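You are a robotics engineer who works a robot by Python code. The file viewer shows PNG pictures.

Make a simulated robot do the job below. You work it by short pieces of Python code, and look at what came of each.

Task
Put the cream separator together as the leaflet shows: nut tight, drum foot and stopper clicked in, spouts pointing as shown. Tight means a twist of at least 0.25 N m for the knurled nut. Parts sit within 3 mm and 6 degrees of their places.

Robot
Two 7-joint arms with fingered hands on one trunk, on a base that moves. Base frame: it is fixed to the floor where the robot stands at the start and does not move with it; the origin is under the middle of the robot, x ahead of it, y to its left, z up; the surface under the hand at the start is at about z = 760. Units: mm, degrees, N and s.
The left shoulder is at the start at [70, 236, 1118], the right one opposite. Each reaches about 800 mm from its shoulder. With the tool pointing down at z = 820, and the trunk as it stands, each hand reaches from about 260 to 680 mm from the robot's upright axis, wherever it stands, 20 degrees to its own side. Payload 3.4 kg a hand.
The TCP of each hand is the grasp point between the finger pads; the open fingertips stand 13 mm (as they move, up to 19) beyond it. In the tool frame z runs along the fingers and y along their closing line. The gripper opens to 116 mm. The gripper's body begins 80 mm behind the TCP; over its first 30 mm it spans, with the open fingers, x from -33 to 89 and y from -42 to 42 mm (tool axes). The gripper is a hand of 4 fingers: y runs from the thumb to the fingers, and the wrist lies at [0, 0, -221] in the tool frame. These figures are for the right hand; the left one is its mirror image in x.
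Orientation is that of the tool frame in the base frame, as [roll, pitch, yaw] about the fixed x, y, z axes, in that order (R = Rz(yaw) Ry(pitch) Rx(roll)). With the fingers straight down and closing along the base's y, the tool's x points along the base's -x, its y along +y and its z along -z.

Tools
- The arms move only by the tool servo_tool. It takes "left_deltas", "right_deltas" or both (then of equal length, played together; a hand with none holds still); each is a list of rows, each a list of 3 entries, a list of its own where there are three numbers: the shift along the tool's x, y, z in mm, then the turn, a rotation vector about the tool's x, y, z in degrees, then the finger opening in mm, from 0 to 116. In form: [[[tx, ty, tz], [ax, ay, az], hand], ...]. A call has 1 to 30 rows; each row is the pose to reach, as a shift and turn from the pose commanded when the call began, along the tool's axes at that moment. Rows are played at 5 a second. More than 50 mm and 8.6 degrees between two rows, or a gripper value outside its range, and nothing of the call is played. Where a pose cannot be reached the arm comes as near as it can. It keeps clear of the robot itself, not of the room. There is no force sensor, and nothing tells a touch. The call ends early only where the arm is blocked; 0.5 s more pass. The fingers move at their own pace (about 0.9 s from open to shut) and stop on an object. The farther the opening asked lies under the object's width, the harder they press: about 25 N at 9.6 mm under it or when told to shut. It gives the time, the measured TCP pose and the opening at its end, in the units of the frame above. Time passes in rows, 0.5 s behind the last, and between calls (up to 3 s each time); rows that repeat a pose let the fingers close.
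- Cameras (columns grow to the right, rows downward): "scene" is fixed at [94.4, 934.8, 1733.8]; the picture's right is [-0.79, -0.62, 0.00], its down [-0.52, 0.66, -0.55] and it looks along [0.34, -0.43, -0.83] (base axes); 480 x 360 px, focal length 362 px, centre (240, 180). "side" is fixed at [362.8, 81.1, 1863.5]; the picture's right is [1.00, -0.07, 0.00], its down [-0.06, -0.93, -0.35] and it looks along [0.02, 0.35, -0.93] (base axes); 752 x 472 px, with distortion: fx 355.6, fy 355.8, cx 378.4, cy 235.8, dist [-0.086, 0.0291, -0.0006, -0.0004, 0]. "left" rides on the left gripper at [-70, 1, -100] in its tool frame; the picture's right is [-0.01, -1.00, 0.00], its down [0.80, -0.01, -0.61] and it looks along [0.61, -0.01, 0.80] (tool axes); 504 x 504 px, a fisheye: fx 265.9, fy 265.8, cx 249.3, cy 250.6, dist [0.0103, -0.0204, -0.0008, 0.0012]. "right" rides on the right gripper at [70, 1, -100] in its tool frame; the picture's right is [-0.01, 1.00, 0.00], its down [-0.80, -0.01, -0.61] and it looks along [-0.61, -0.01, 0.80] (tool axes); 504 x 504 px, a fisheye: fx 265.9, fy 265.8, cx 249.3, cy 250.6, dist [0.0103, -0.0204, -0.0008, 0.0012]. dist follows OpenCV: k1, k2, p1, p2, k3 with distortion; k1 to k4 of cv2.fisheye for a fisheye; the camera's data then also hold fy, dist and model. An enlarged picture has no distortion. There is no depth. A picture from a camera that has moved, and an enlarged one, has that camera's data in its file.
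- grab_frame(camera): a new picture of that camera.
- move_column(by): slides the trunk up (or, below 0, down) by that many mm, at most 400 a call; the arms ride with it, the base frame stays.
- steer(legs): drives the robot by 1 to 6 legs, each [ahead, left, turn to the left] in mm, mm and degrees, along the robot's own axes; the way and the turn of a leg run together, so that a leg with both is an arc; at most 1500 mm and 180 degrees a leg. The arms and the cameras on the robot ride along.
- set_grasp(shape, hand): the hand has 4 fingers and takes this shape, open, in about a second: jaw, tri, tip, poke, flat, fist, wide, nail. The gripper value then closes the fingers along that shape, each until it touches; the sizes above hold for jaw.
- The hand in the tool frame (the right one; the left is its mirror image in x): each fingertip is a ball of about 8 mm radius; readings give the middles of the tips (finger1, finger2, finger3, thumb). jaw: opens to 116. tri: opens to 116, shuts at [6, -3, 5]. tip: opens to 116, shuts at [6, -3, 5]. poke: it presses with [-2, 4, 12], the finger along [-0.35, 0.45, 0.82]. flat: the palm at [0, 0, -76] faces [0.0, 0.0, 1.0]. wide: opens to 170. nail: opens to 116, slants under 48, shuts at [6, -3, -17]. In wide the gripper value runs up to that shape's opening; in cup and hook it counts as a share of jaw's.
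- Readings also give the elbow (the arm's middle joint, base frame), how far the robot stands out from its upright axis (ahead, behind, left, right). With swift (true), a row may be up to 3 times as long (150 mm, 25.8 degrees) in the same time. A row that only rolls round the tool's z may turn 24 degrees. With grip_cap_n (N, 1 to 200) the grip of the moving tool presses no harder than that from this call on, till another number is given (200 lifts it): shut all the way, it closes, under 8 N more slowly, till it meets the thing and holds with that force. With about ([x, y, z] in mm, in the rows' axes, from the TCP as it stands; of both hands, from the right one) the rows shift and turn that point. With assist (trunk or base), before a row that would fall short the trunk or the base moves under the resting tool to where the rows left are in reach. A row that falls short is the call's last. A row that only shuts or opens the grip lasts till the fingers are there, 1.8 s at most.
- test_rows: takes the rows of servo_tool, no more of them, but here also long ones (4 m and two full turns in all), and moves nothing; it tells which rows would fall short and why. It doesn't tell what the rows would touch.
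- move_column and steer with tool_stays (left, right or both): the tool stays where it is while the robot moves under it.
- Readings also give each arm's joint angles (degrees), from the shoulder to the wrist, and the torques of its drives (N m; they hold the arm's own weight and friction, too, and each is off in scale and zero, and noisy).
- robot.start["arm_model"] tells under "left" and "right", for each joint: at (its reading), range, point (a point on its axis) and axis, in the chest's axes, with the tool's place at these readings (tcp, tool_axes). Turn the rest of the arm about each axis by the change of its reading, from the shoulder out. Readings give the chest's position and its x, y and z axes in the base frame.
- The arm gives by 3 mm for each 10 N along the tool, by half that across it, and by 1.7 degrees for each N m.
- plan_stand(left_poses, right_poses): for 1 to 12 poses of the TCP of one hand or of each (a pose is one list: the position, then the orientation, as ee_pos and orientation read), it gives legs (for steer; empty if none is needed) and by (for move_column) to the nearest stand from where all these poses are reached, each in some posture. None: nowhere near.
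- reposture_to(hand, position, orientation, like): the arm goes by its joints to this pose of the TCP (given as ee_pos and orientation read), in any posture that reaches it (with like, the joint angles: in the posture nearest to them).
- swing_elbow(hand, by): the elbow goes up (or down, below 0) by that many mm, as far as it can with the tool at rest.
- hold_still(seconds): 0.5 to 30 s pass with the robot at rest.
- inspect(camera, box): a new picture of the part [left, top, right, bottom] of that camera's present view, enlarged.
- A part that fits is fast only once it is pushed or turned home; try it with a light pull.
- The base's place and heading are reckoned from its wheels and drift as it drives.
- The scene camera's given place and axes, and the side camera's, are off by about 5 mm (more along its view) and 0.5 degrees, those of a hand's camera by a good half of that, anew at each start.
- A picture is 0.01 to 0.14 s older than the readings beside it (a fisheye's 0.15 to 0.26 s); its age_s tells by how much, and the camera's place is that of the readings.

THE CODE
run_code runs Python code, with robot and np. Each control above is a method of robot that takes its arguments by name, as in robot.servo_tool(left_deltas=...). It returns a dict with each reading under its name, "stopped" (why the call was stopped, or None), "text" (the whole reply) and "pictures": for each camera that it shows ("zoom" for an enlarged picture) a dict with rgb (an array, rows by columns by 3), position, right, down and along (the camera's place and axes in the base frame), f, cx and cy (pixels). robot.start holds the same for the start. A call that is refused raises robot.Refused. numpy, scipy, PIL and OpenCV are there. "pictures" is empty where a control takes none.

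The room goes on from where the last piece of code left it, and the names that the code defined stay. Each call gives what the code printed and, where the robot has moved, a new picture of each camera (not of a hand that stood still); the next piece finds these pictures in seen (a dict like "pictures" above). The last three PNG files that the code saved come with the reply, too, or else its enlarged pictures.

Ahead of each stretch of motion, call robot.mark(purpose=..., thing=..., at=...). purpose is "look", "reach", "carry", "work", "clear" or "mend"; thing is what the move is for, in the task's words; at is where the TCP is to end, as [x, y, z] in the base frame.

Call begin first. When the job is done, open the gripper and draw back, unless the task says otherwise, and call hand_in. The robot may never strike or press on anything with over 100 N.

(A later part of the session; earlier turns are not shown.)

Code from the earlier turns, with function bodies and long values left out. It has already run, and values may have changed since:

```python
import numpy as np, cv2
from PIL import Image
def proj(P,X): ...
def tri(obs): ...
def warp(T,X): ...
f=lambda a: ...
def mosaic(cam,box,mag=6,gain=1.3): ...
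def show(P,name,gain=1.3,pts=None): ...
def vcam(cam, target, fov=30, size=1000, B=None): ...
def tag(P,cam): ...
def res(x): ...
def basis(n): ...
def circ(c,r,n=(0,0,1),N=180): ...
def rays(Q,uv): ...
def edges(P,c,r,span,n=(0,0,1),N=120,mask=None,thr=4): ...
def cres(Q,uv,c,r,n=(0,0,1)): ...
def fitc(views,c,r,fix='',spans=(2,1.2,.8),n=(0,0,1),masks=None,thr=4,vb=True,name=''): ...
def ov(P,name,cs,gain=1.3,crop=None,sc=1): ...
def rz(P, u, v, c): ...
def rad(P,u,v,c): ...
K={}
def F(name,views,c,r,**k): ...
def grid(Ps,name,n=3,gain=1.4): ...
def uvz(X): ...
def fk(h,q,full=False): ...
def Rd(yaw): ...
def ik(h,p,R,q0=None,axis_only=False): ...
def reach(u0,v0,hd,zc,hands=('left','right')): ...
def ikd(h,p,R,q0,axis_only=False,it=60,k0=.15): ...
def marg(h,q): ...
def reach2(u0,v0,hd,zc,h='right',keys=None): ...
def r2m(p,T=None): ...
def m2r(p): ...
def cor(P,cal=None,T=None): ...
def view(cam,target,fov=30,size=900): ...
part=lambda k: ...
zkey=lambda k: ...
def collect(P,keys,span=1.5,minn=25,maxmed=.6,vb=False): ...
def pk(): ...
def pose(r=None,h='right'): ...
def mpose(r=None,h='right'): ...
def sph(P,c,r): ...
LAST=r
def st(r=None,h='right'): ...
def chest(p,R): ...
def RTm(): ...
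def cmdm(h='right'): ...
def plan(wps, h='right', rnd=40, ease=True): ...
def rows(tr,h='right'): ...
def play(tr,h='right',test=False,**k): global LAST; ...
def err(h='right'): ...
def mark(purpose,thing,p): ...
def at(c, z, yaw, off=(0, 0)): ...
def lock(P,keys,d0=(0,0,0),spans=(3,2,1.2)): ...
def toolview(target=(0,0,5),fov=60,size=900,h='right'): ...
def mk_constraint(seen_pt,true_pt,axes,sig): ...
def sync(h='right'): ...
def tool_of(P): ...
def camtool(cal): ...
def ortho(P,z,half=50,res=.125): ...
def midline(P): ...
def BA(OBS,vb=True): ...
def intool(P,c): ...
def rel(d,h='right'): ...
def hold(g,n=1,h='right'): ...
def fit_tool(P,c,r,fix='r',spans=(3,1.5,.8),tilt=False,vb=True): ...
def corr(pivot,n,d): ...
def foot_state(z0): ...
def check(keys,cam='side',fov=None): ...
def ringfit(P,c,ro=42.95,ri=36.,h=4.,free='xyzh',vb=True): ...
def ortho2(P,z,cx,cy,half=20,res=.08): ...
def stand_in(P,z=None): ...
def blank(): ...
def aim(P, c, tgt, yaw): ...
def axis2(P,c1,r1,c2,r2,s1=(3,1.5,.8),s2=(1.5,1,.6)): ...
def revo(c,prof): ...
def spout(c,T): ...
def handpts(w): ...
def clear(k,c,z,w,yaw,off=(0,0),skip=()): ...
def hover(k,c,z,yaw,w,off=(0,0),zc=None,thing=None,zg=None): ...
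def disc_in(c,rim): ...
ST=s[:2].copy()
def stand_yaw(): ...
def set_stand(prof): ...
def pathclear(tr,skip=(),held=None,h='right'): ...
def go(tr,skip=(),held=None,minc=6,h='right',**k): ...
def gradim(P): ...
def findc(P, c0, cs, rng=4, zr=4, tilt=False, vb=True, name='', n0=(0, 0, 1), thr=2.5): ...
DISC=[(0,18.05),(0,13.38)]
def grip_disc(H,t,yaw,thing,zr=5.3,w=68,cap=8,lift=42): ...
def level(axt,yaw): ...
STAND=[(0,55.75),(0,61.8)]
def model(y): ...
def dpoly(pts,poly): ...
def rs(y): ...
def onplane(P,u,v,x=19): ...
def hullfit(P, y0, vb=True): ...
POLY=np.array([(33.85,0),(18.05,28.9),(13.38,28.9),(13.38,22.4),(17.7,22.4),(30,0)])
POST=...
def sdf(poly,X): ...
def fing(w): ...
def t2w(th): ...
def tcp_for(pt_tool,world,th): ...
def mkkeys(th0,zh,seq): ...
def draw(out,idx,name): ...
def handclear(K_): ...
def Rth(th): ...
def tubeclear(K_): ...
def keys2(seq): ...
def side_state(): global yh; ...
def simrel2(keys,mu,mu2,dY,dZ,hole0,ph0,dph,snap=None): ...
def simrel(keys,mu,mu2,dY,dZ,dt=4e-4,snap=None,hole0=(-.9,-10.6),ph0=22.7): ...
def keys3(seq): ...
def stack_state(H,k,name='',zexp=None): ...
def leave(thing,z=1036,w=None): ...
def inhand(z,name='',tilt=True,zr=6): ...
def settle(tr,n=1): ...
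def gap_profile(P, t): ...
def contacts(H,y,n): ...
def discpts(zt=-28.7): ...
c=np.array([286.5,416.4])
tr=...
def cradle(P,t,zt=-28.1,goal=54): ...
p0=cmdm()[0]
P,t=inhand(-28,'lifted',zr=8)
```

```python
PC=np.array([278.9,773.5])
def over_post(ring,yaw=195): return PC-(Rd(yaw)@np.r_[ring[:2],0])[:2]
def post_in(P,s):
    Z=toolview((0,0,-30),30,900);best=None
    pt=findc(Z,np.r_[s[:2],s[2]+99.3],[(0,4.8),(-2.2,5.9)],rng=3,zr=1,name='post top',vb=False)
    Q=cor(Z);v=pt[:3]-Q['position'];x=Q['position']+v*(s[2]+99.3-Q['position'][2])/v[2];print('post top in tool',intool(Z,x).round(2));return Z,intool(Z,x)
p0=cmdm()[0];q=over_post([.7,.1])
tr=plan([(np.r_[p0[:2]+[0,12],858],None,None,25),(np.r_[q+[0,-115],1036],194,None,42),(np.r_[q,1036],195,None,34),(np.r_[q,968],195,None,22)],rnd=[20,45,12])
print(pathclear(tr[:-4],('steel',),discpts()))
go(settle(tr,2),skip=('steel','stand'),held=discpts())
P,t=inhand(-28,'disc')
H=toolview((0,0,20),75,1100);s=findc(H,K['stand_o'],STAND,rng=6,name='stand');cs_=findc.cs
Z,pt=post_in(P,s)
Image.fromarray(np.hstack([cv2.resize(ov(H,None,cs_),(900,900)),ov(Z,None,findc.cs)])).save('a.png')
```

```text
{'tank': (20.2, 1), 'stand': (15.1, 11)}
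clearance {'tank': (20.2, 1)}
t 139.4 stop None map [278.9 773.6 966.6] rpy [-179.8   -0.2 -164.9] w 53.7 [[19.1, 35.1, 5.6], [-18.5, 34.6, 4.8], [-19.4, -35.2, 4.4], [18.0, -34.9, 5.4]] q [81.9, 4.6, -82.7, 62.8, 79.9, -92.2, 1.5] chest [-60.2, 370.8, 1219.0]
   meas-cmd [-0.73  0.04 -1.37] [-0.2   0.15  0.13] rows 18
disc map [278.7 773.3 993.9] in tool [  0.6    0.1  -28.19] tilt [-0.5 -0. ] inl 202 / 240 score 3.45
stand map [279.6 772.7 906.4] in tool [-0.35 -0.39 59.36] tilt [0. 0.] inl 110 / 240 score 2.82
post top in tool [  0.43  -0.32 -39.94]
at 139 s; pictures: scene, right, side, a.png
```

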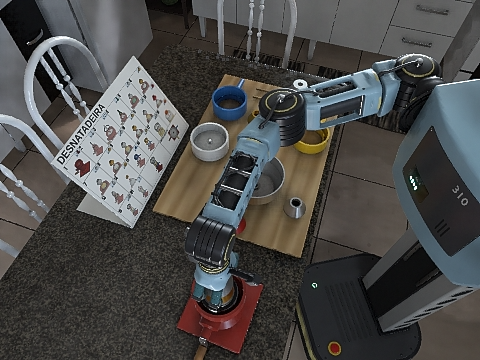

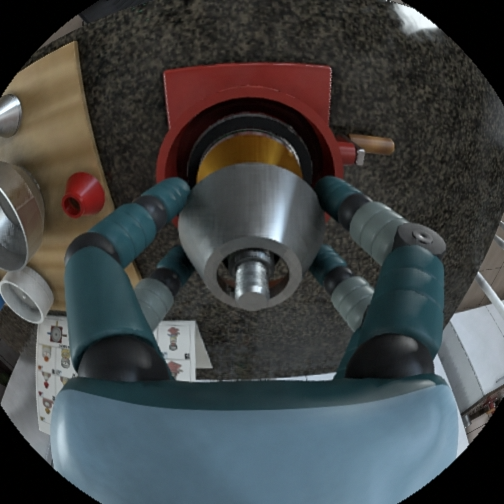

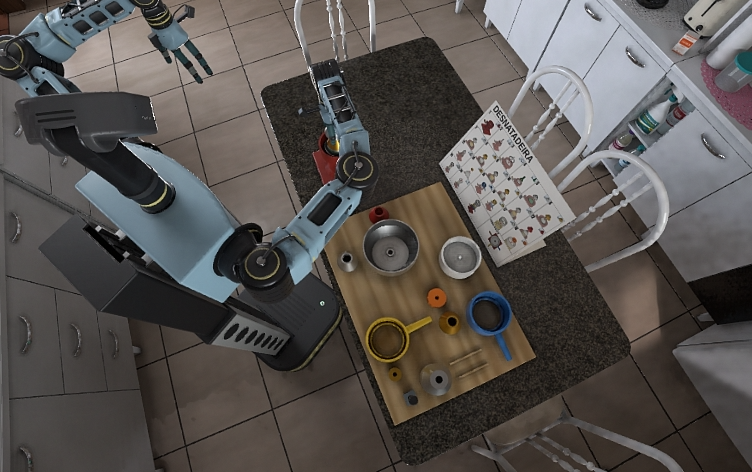

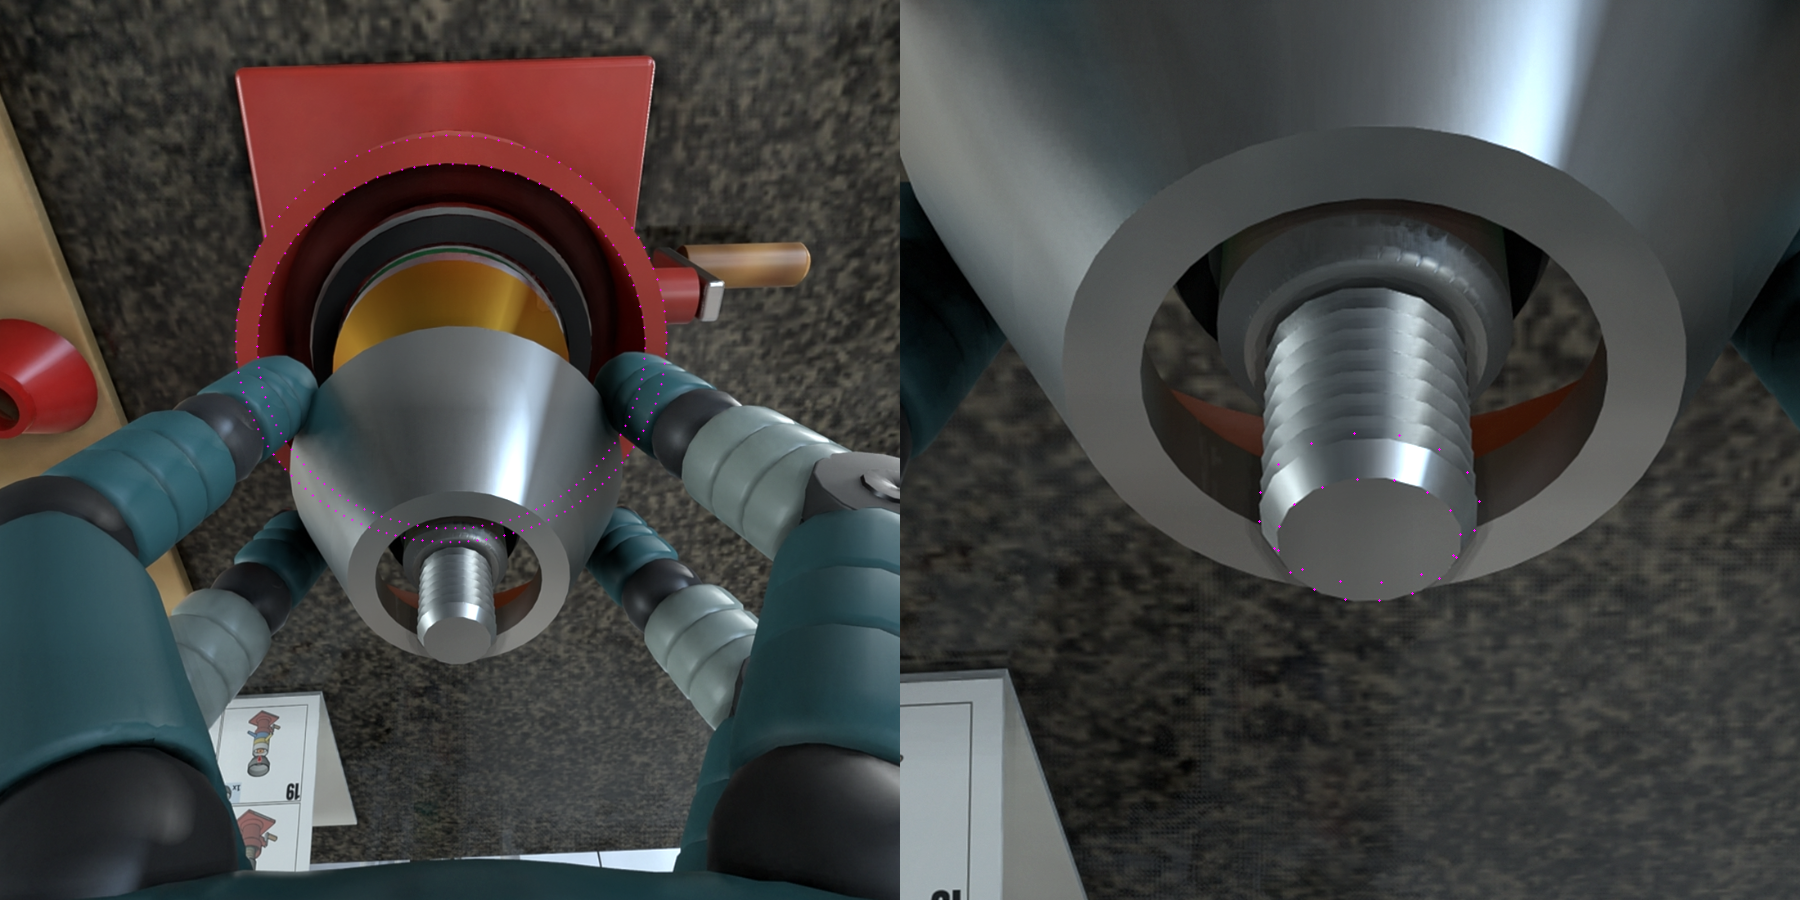

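```python
def put_disc(d,k,name,zlow=938,w=67):
    p1=rel([d[0],d[1],0]);p2=np.r_[p1[:2],zlow]
    tr=plan([(np.r_[p1[:2],956],None,None,6),(p2,None,None,10)],rnd=1,ease=False)
    play(tr);P,t=inhand(-28,'on tube',zr=8);z=intool(P,t)[2]
    assert z>-32,'disc caught'
    p3=np.r_[p2[:2],1040];mark('clear',name,p3)
    tr=hold(w,2)+[(p,R,w) for p,R,g in plan([(p3,None,w,35)])]
    play(settle(tr,1))
    H=toolview((0,0,100),55,1100);s,t=stack_state(H,k,name);ov(H,'a.png',findc.cs)
    findc(H,t,DISC+[(-28.9,33.85)],rng=1,zr=1,tilt=True,name='tilt')
put_disc([-.4,-.4],3,'steel disc')
```

```text
t 140.8 stop None map [279.5 774.3 937.1] rpy [-179.8   -0.2 -164.9] w 53.7 [[19.1, 35.1, 5.6], [-18.5, 34.6, 4.8], [-19.4, -35.2, 4.4], [18.0, -34.9, 5.4]] q [81.1, 4.5, -86.3, 62.1, 80.9, -88.4, 1.4] chest [-61.2, 372.0, 1214.0]
   meas-cmd [-0.6   0.99 -0.87] [-0.2   0.15  0.13] rows 4
on tube map [279.2 773.8 964.2] in tool [  0.53   0.1  -28.08] tilt [-0.6 -0.2] inl 135 / 240 score 3.16
t 143.9 stop None map [ 279.4  774.2 1040.4] rpy [-179.8   -0.2 -164.9] w 67.0 [[19.2, 40.8, 5.3], [-18.9, 40.6, 5.8], [-18.5, -40.4, 4.4], [18.0, -41.0, 5.3]] q [89.6, 4.3, -79.4, 62.7, 84.8, -99.1, 1.9] chest [-61.3, 372.1, 1214.0]
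   meas-cmd [-0.74  0.88  0.43] [-0.2   0.15  0.13] rows 7
stand map [280.1 772.6 908.4] in tool [  0.2    0.23 129.4 ] tilt [0. 0.] inl 207 / 240 score 3.61
steel disc map [280.7 772.9 947.7] in tool [-0.29  0.27 90.11] tilt [0. 0.] inl 188 / 360 score 3.64
top-stand [ 0.6  0.4 39.3] expected 39.2
tilt map [280.7 773.  947.6] in tool [-0.32  0.33 90.16] tilt [0.  0.1] inl 192 / 360 score 3.63
at 144 s; pictures: scene, right, side, a.png
```

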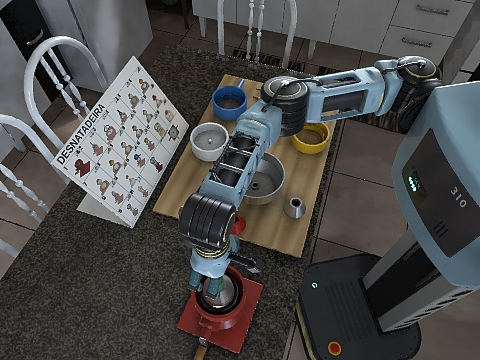

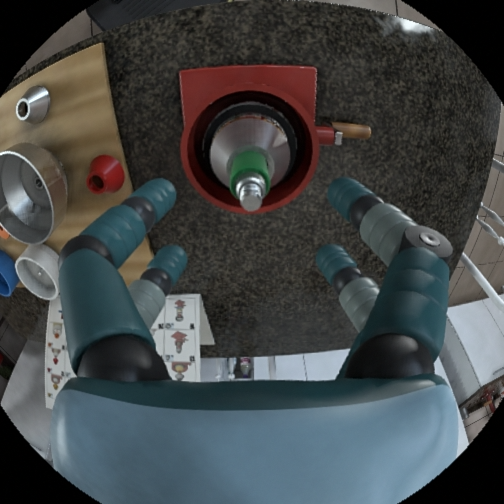

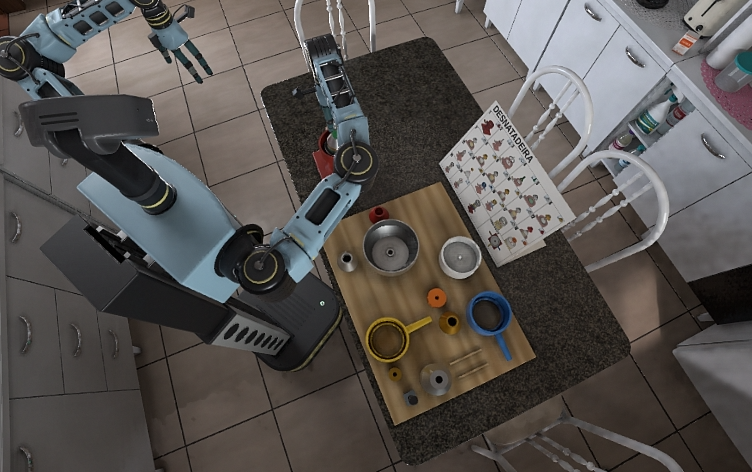

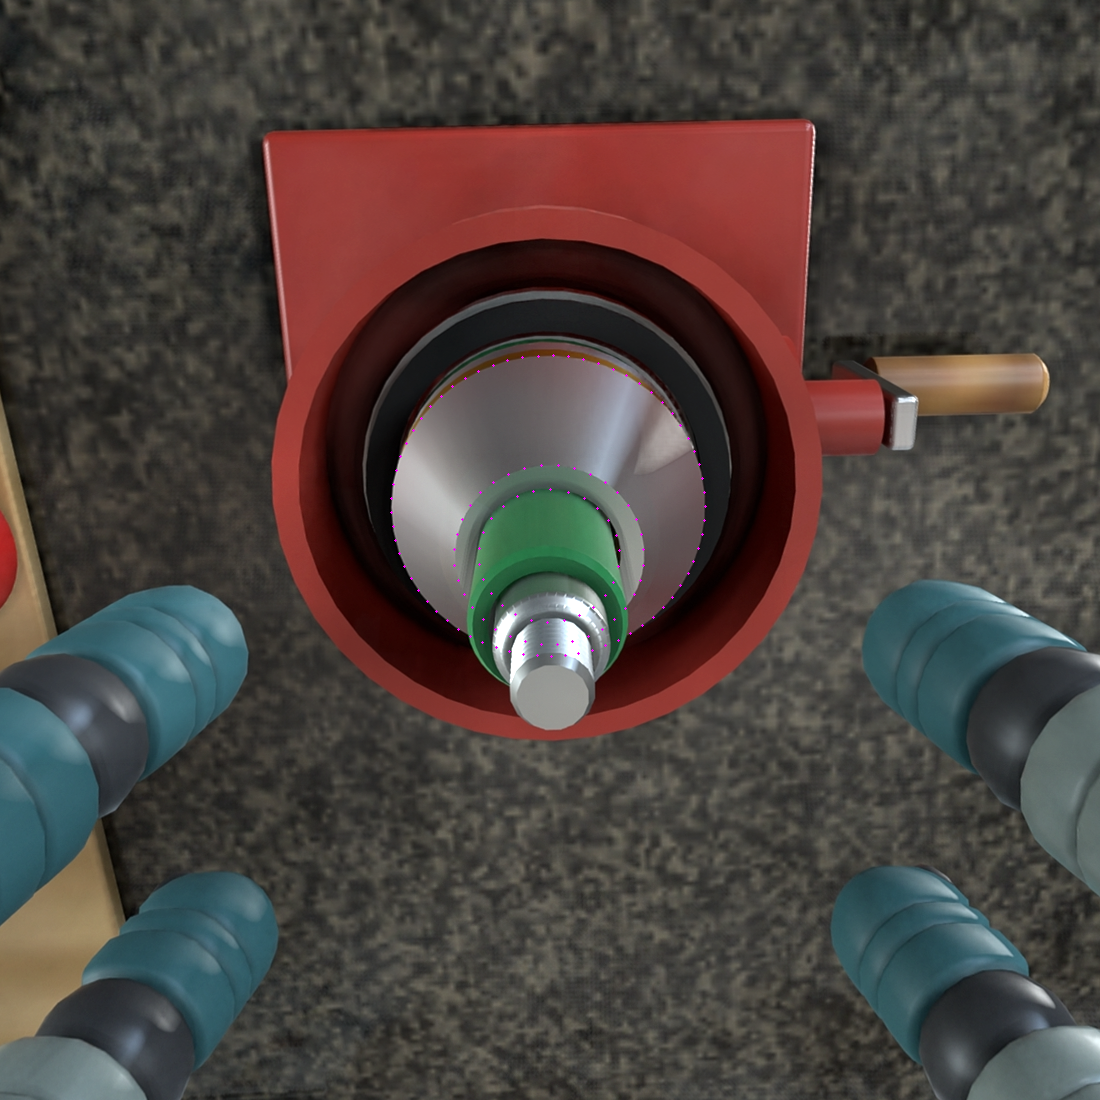

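```python
check(['blue_o','float_o','yel_o'],'side')
K['brass_o']=np.array([585.9,199.8,804.3,18.05]);Ps=check(['brass_o'],'side')
set_stand([(34,918),(18,948),(12.2,948),(12.2,982.5),(8.3,983),(6,1007.5)])
p0=cmdm()[0];c=np.array([582.8,198.6]);u=(c-p0[:2])/np.linalg.norm(c-p0[:2])
mark('reach','brass disc',np.r_[c,783])
tr=plan([(np.r_[p0[:2]+u*115,1040],None,68,46),(np.r_[c-u*40,895],203,68,46),(np.r_[c,840],203,68,32),(np.r_[c,796],203,68,18)],rnd=[40,30,12])
go(settle(tr,2),skip=('brass',))
P,t=inhand(-10,'brass top',zr=7)
ov(P,'a.png',findc.cs)
```

```text
blue_o side shift [0.02 0.08] good 67 /72
float_o side shift [0.03 0.52] good 32 /72
yel_o side shift [0.03 0.06] good 60 /72
brass_o side shift [-0.82  0.02] good 66 /72
clearance {'stand': (19.4, 1), 'blue': (20.6, 21), 'yel': (17.7, 21), 'float': (8.7, 19)}
t 149.0 stop None map [583.2 198.5 794.1] rpy [-179.7   -0.2 -157.1] w 67.6 [[19.2, 40.8, 5.3], [-19.5, 41.7, 5.5], [-18.5, -40.4, 4.4], [18.0, -41.0, 5.3]] q [59.3, 94.8, -99.6, 84.8, 97.5, -50.5, -76.9] chest [-59.1, 369.2, 1214.1]
   meas-cmd [ 0.45 -0.07 -1.87] [-0.31  0.09 -0.07] rows 22
brass top map [582.3 200.1 804.1] in tool [ -0.72   0.78 -11.22] tilt [-0.2  0.1] inl 230 / 240 score 3.82
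at 149 s; pictures: scene, right, side, a.png
```

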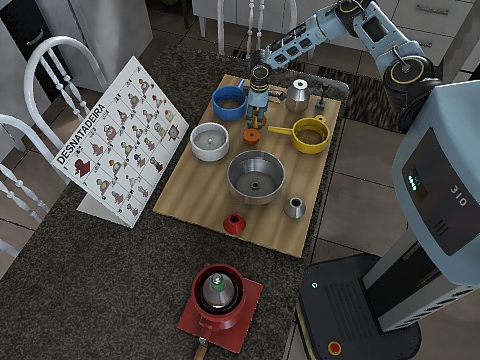

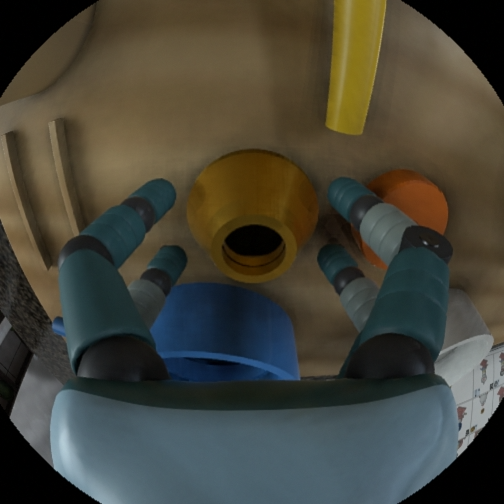

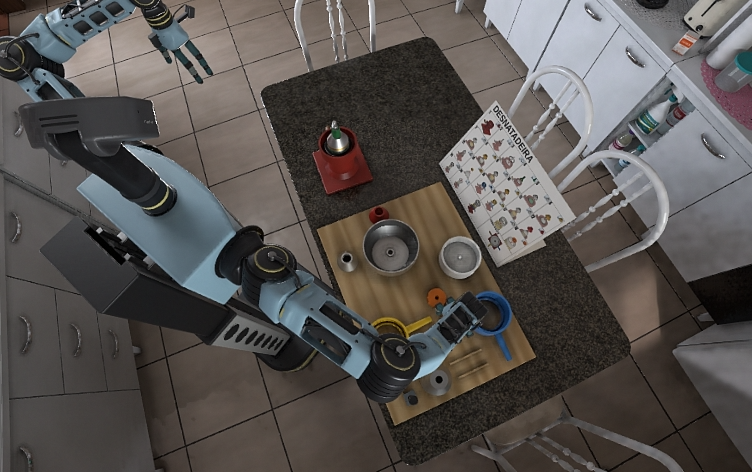

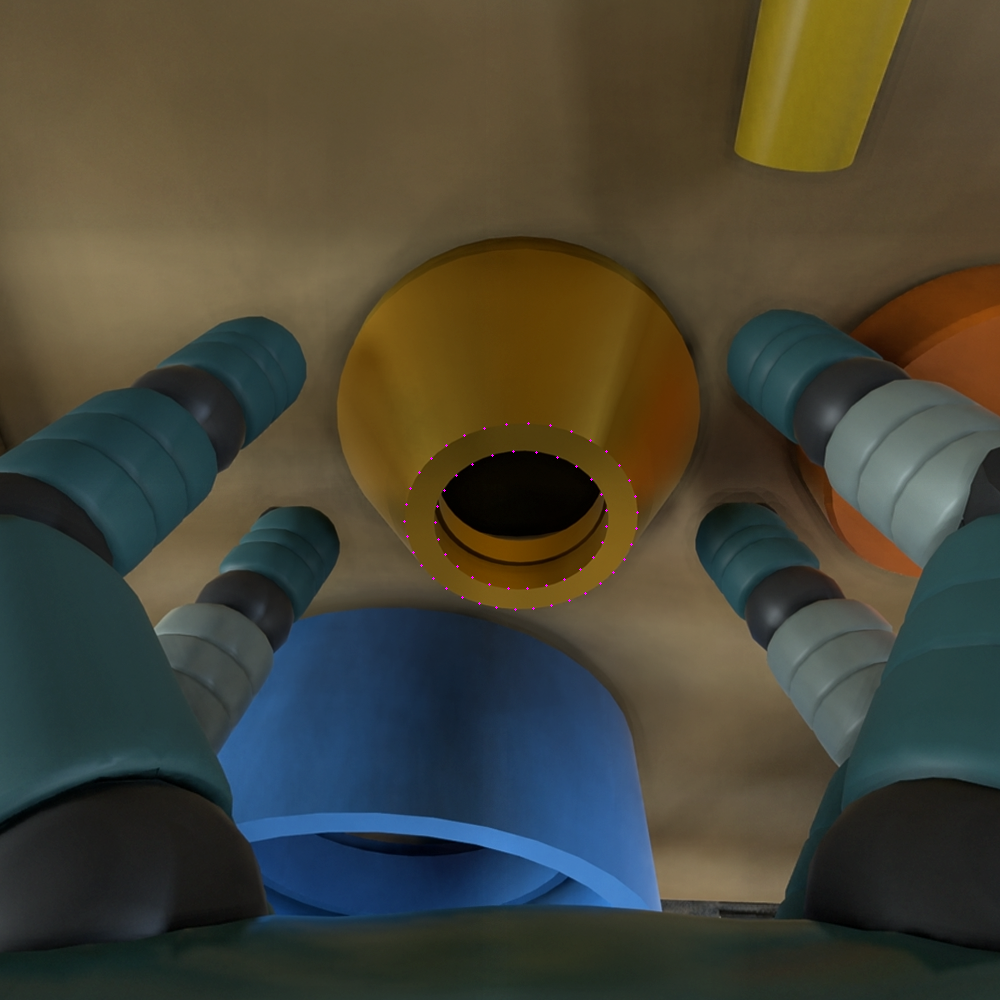

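```python
g=rel([-.8,.6,14.3])
play(settle(plan([(g,None,63,6)],ease=False),2))
P,t=inhand(-25,'on board');print('rim z',intool(P,t)[2]+28.9)
print(LAST['right_joint torques'])
ov(P,'a.png',findc.cs)
```

```text
t 150.2 stop None map [583.5 200.1 783.6] rpy [-1.797e+02 -1.000e-01 -1.571e+02] w 61.7 [[18.1, 38.0, 4.3], [-18.7, 37.9, 5.2], [-19.5, -37.9, 4.7], [18.1, -39.2, 5.0]] q [58.3, 93.0, -100.5, 82.9, 98.5, -48.6, -77.5] chest [-60.4, 369.7, 1213.5]
   meas-cmd [0.17 0.66 1.93] [-0.27 -0.01 -0.07] rows 5
on board map [583.8 198.4 805.9] in tool [  0.19  -1.04 -22.49] tilt [-0.2  0.2] inl 233 / 240 score 3.82
rim z 6.406544827896006
[2.87, 5.42, 3.98, 0.43, 0.07, 0.11, 0.05]
at 150 s; pictures: scene, right, side, a.png
```

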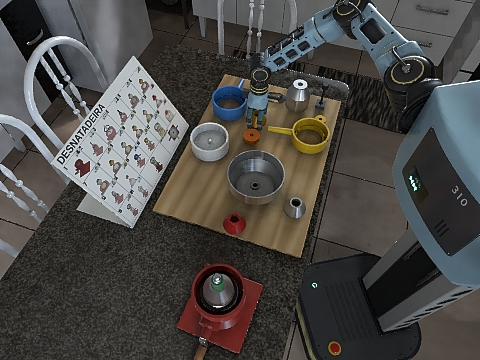

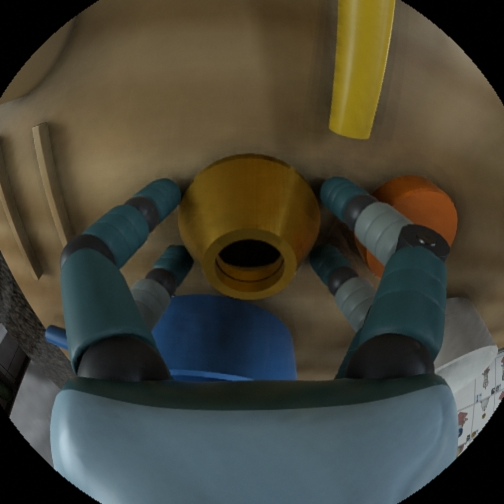

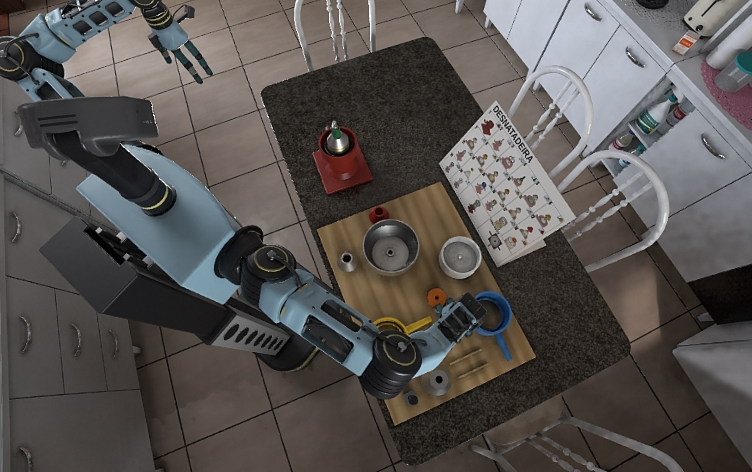

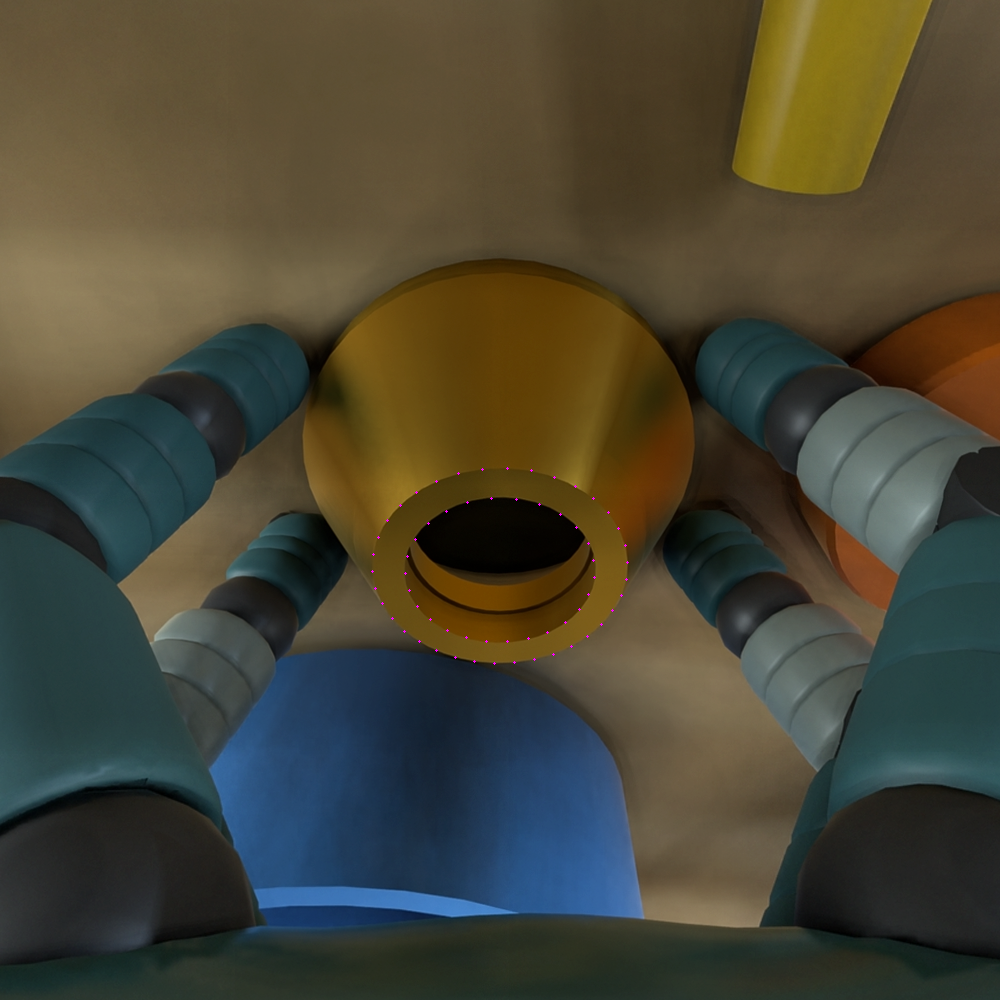

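```python
play(hold(44,3),grip_cap_n=14)
P,t=inhand(-23,'pinched');print('rim z',intool(P,t)[2]+28.9);gap_profile(P,t)
ov(P,'a.png',findc.cs)
```

```text
t 151.5 stop None map [583.6 200.4 783.7] rpy [-179.7   -0.2 -157. ] w 50.7 [[18.6, 33.6, 5.4], [-18.8, 33.3, 3.1], [-19.5, -33.6, 4.6], [18.3, -31.9, 3.6]] q [58.3, 93.0, -100.4, 82.8, 98.5, -48.8, -77.5] chest [-60.3, 369.8, 1213.4]
   meas-cmd [0.27 0.96 2.03] [-0.31  0.09  0.03] rows 3
pinched map [583.2 199.8 806. ] in tool [  0.38   0.09 -22.43] tilt [-0.1  0.2] inl 234 / 240 score 3.84
rim z 6.469872006003037
bore gaps at [-6.2]
at 152 s; pictures: scene, right, side, a.png
```

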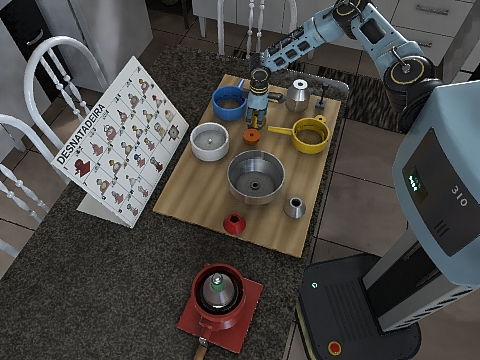

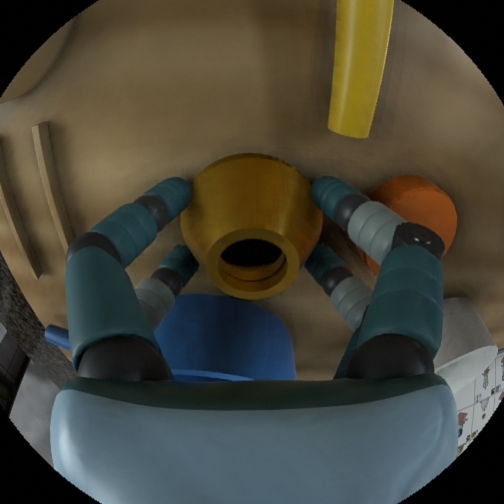

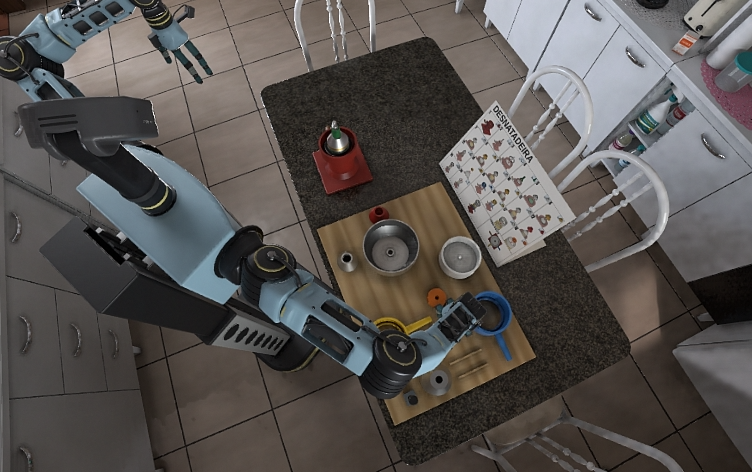

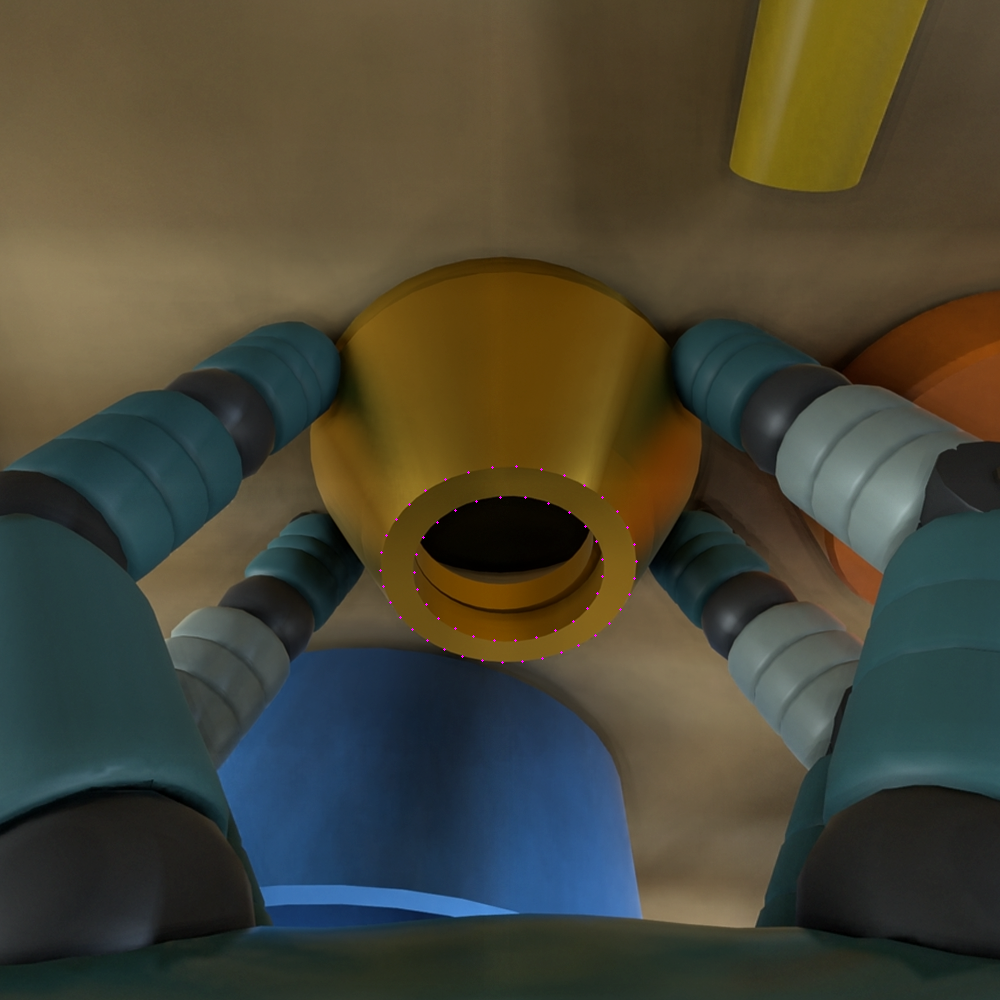

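```python
p0=cmdm()[0]
mark('carry','brass disc',np.r_[ST[:2],938])
play(settle(plan([(p0+[0,0,16],None,None,6)]),1))
P,t=inhand(-22,'lifted',zr=12);gap_profile(P,t)
ov(P,'a.png',findc.cs)
```

```text
t 153.2 stop None map [582.6 199.3 797.1] rpy [-179.7   -0.2 -157.1] w 40.0 [[18.7, 26.6, 3.7], [-19.8, 26.6, 4.4], [-19.1, -26.9, 3.7], [19.1, -26.6, 4.1]] q [59.0, 95.0, -98.9, 85.1, 97.4, -50.9, -76.7] chest [-59.8, 368.5, 1213.0]
   meas-cmd [-0.75 -0.12 -0.57] [-0.31  0.09 -0.07] rows 5
lifted map [570.9 194.6 829.2] in tool [ 14.44  -0.66 -32.83] tilt [-0.2 -2.3] inl 48 / 240 score 1.99
bore gaps at [-13.2]
at 153 s; pictures: scene, right, side, a.png
```

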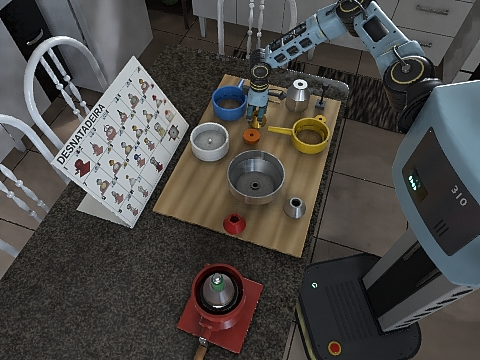

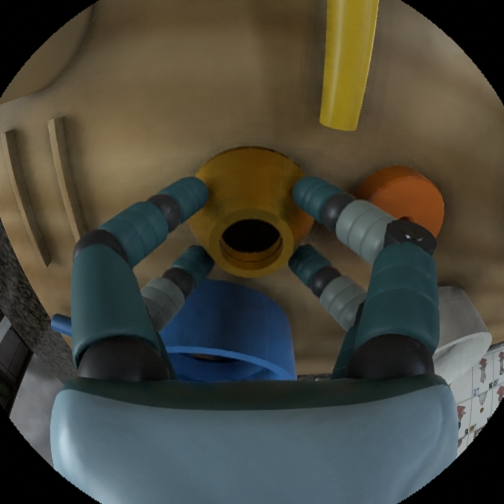

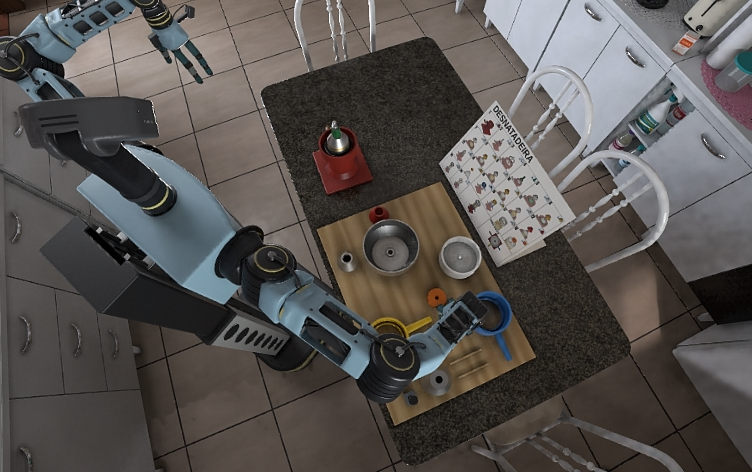

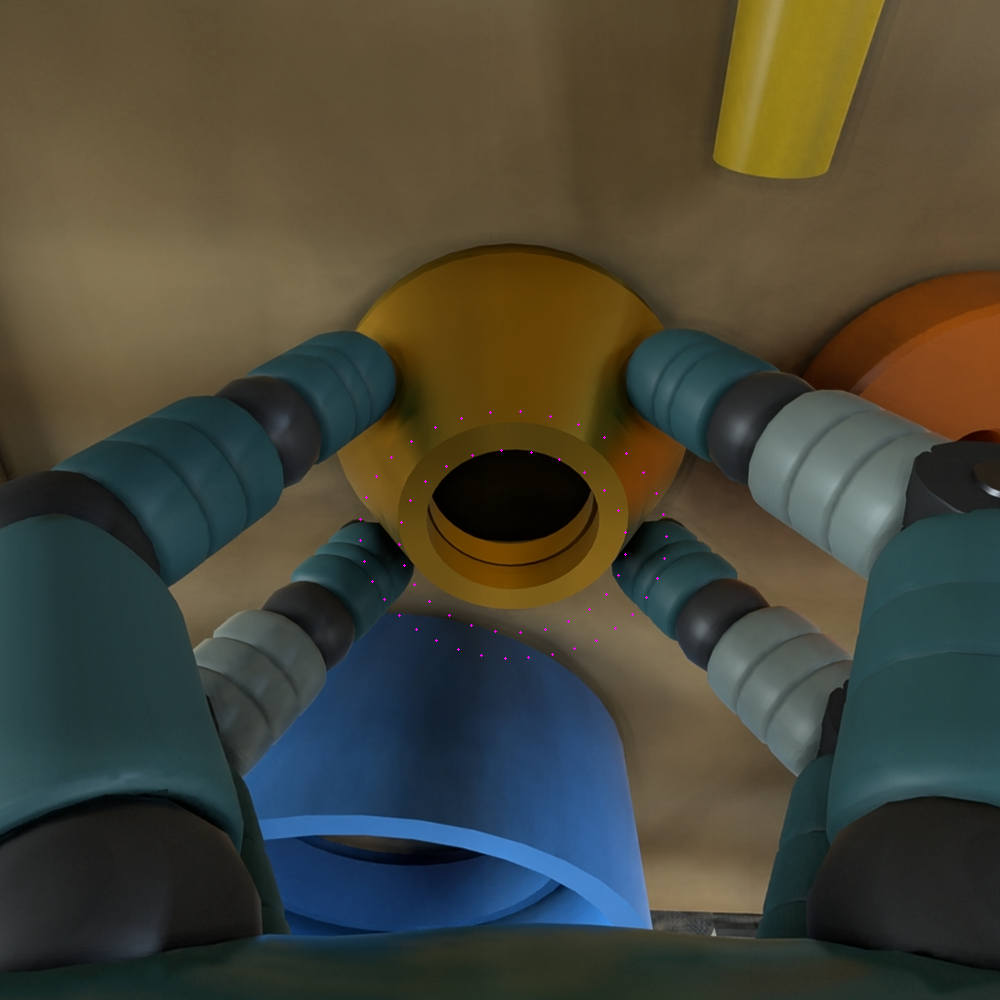

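```python
print(POLY,POST)
Q=cor(Z);p,R=tool_of(Z)
def ray_tool(P,u,v,ztool):
    Q=cor(P);p,R=tool_of(P);d=np.array(Q['along'])+(u-Q['cx'])/Q['f']*np.array(Q['right'])+(v-Q['cy'])/Q['f']*np.array(Q['down'])
    c=R.T@(np.array(Q['position'])-p);d=R.T@d;return c+d*(ztool-c[2])/d[2]
for u,v in [(270,388),(310,408),(360,423),(578,420),(625,405),(668,385)]:
    x=ray_tool(Z,u,v,0.71);print(x.round(1),np.hypot(x[0]-.6,x[1]-.1).round(2))
Image.fromarray(np.clip(Z['rgb']*2.2,0,255).astype(np.uint8)).save('a.png')
```

```text
[[33.85  0.  ]
 [18.05 28.9 ]
 [13.38 28.9 ]
 [13.38 22.4 ]
 [17.7  22.4 ]
 [30.    0.  ]] [[   0.      0.  ]
 [   5.      0.  ]
 [   6.     -1.  ]
 [   6.    -14.  ]
 [   7.3   -14.  ]
 [   8.3   -15.5 ]
 [   8.3   -25.  ]
 [  10.6   -25.  ]
 [  12.1   -26.5 ]
 [  12.1   -81.  ]
 [  18.    -81.  ]
 [  33.85 -110.  ]
 [   0.   -110.  ]]
[-26.3 -15.8   0.7] 31.27
[-28.6 -12.7   0.7] 31.88
[-30.4  -8.7   0.7] 32.18
[-30.2   9.5   0.7] 32.19
[-28.5  13.2   0.7] 31.95
[-26.3  16.6   0.7] 31.56
at 153 s; pictures: a.png
```

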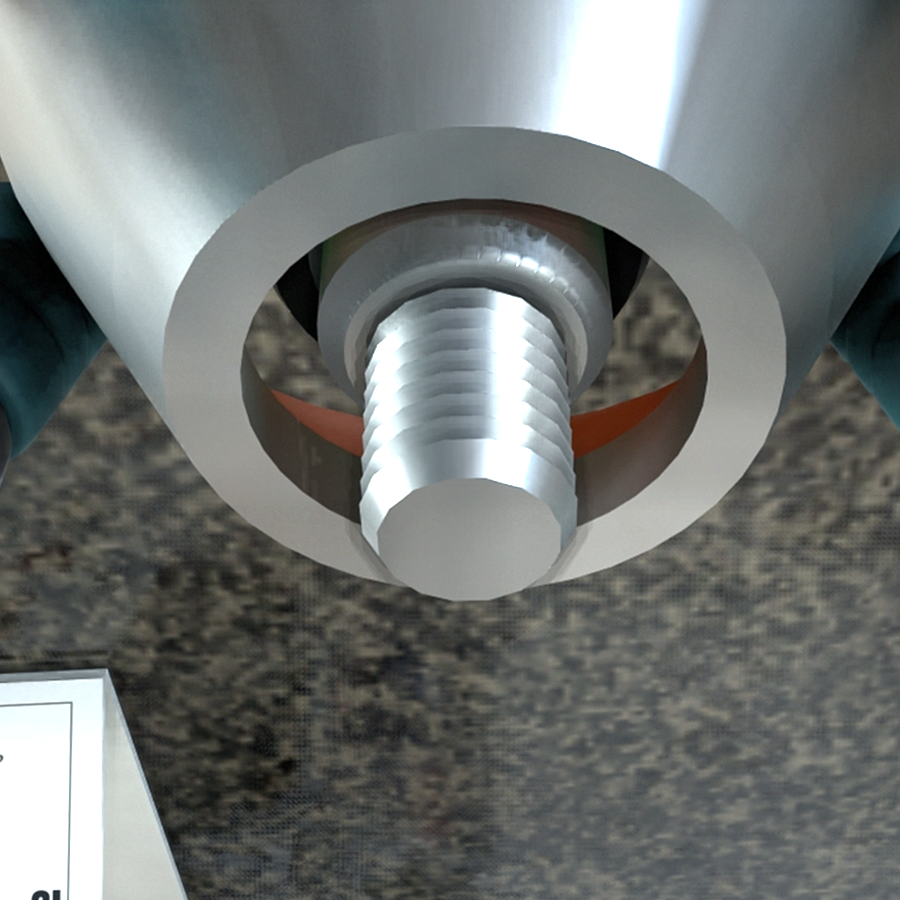

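```python
def ray_x(P,u,v,x=19):
    Q=cor(P);p,R=tool_of(P);d=np.array(Q['along'])+(u-Q['cx'])/Q['f']*np.array(Q['right'])+(v-Q['cy'])/Q['f']*np.array(Q['down'])
    c=R.T@(np.array(Q['position'])-p);d=R.T@d;return c+d*(x-c[0])/d[0]
def sph_out(P,c,r,N=40):
    p,R=tool_of(P);Q=cor(P);C=p+R@np.array(c,float);v=C-Q['position'];L=np.linalg.norm(v);v/=L
    return proj(Q,circ(C-v*r*r/L,r*np.sqrt(1-r*r/L/L),v,N=N))
ZA=toolview((19,-34,-5),26,900);ZB=toolview((19,34,-5),26,900)
ims=[]
for Zp,sg in((ZA,-1),(ZB,1)):
    im=np.clip(Zp['rgb']*2.,0,255).astype(np.uint8).copy()
    for c,r in(((19,sg*28.,4),8),((19,sg*36,-11),8.7)):
        for u,v in sph_out(Zp,c,r):cv2.circle(im,(int(u),int(v)),1,(255,0,255),-1)
    ims.append(im)
Image.fromarray(np.hstack(ims)).save('a.png')
```

```text
at 153 s; pictures: a.png
```

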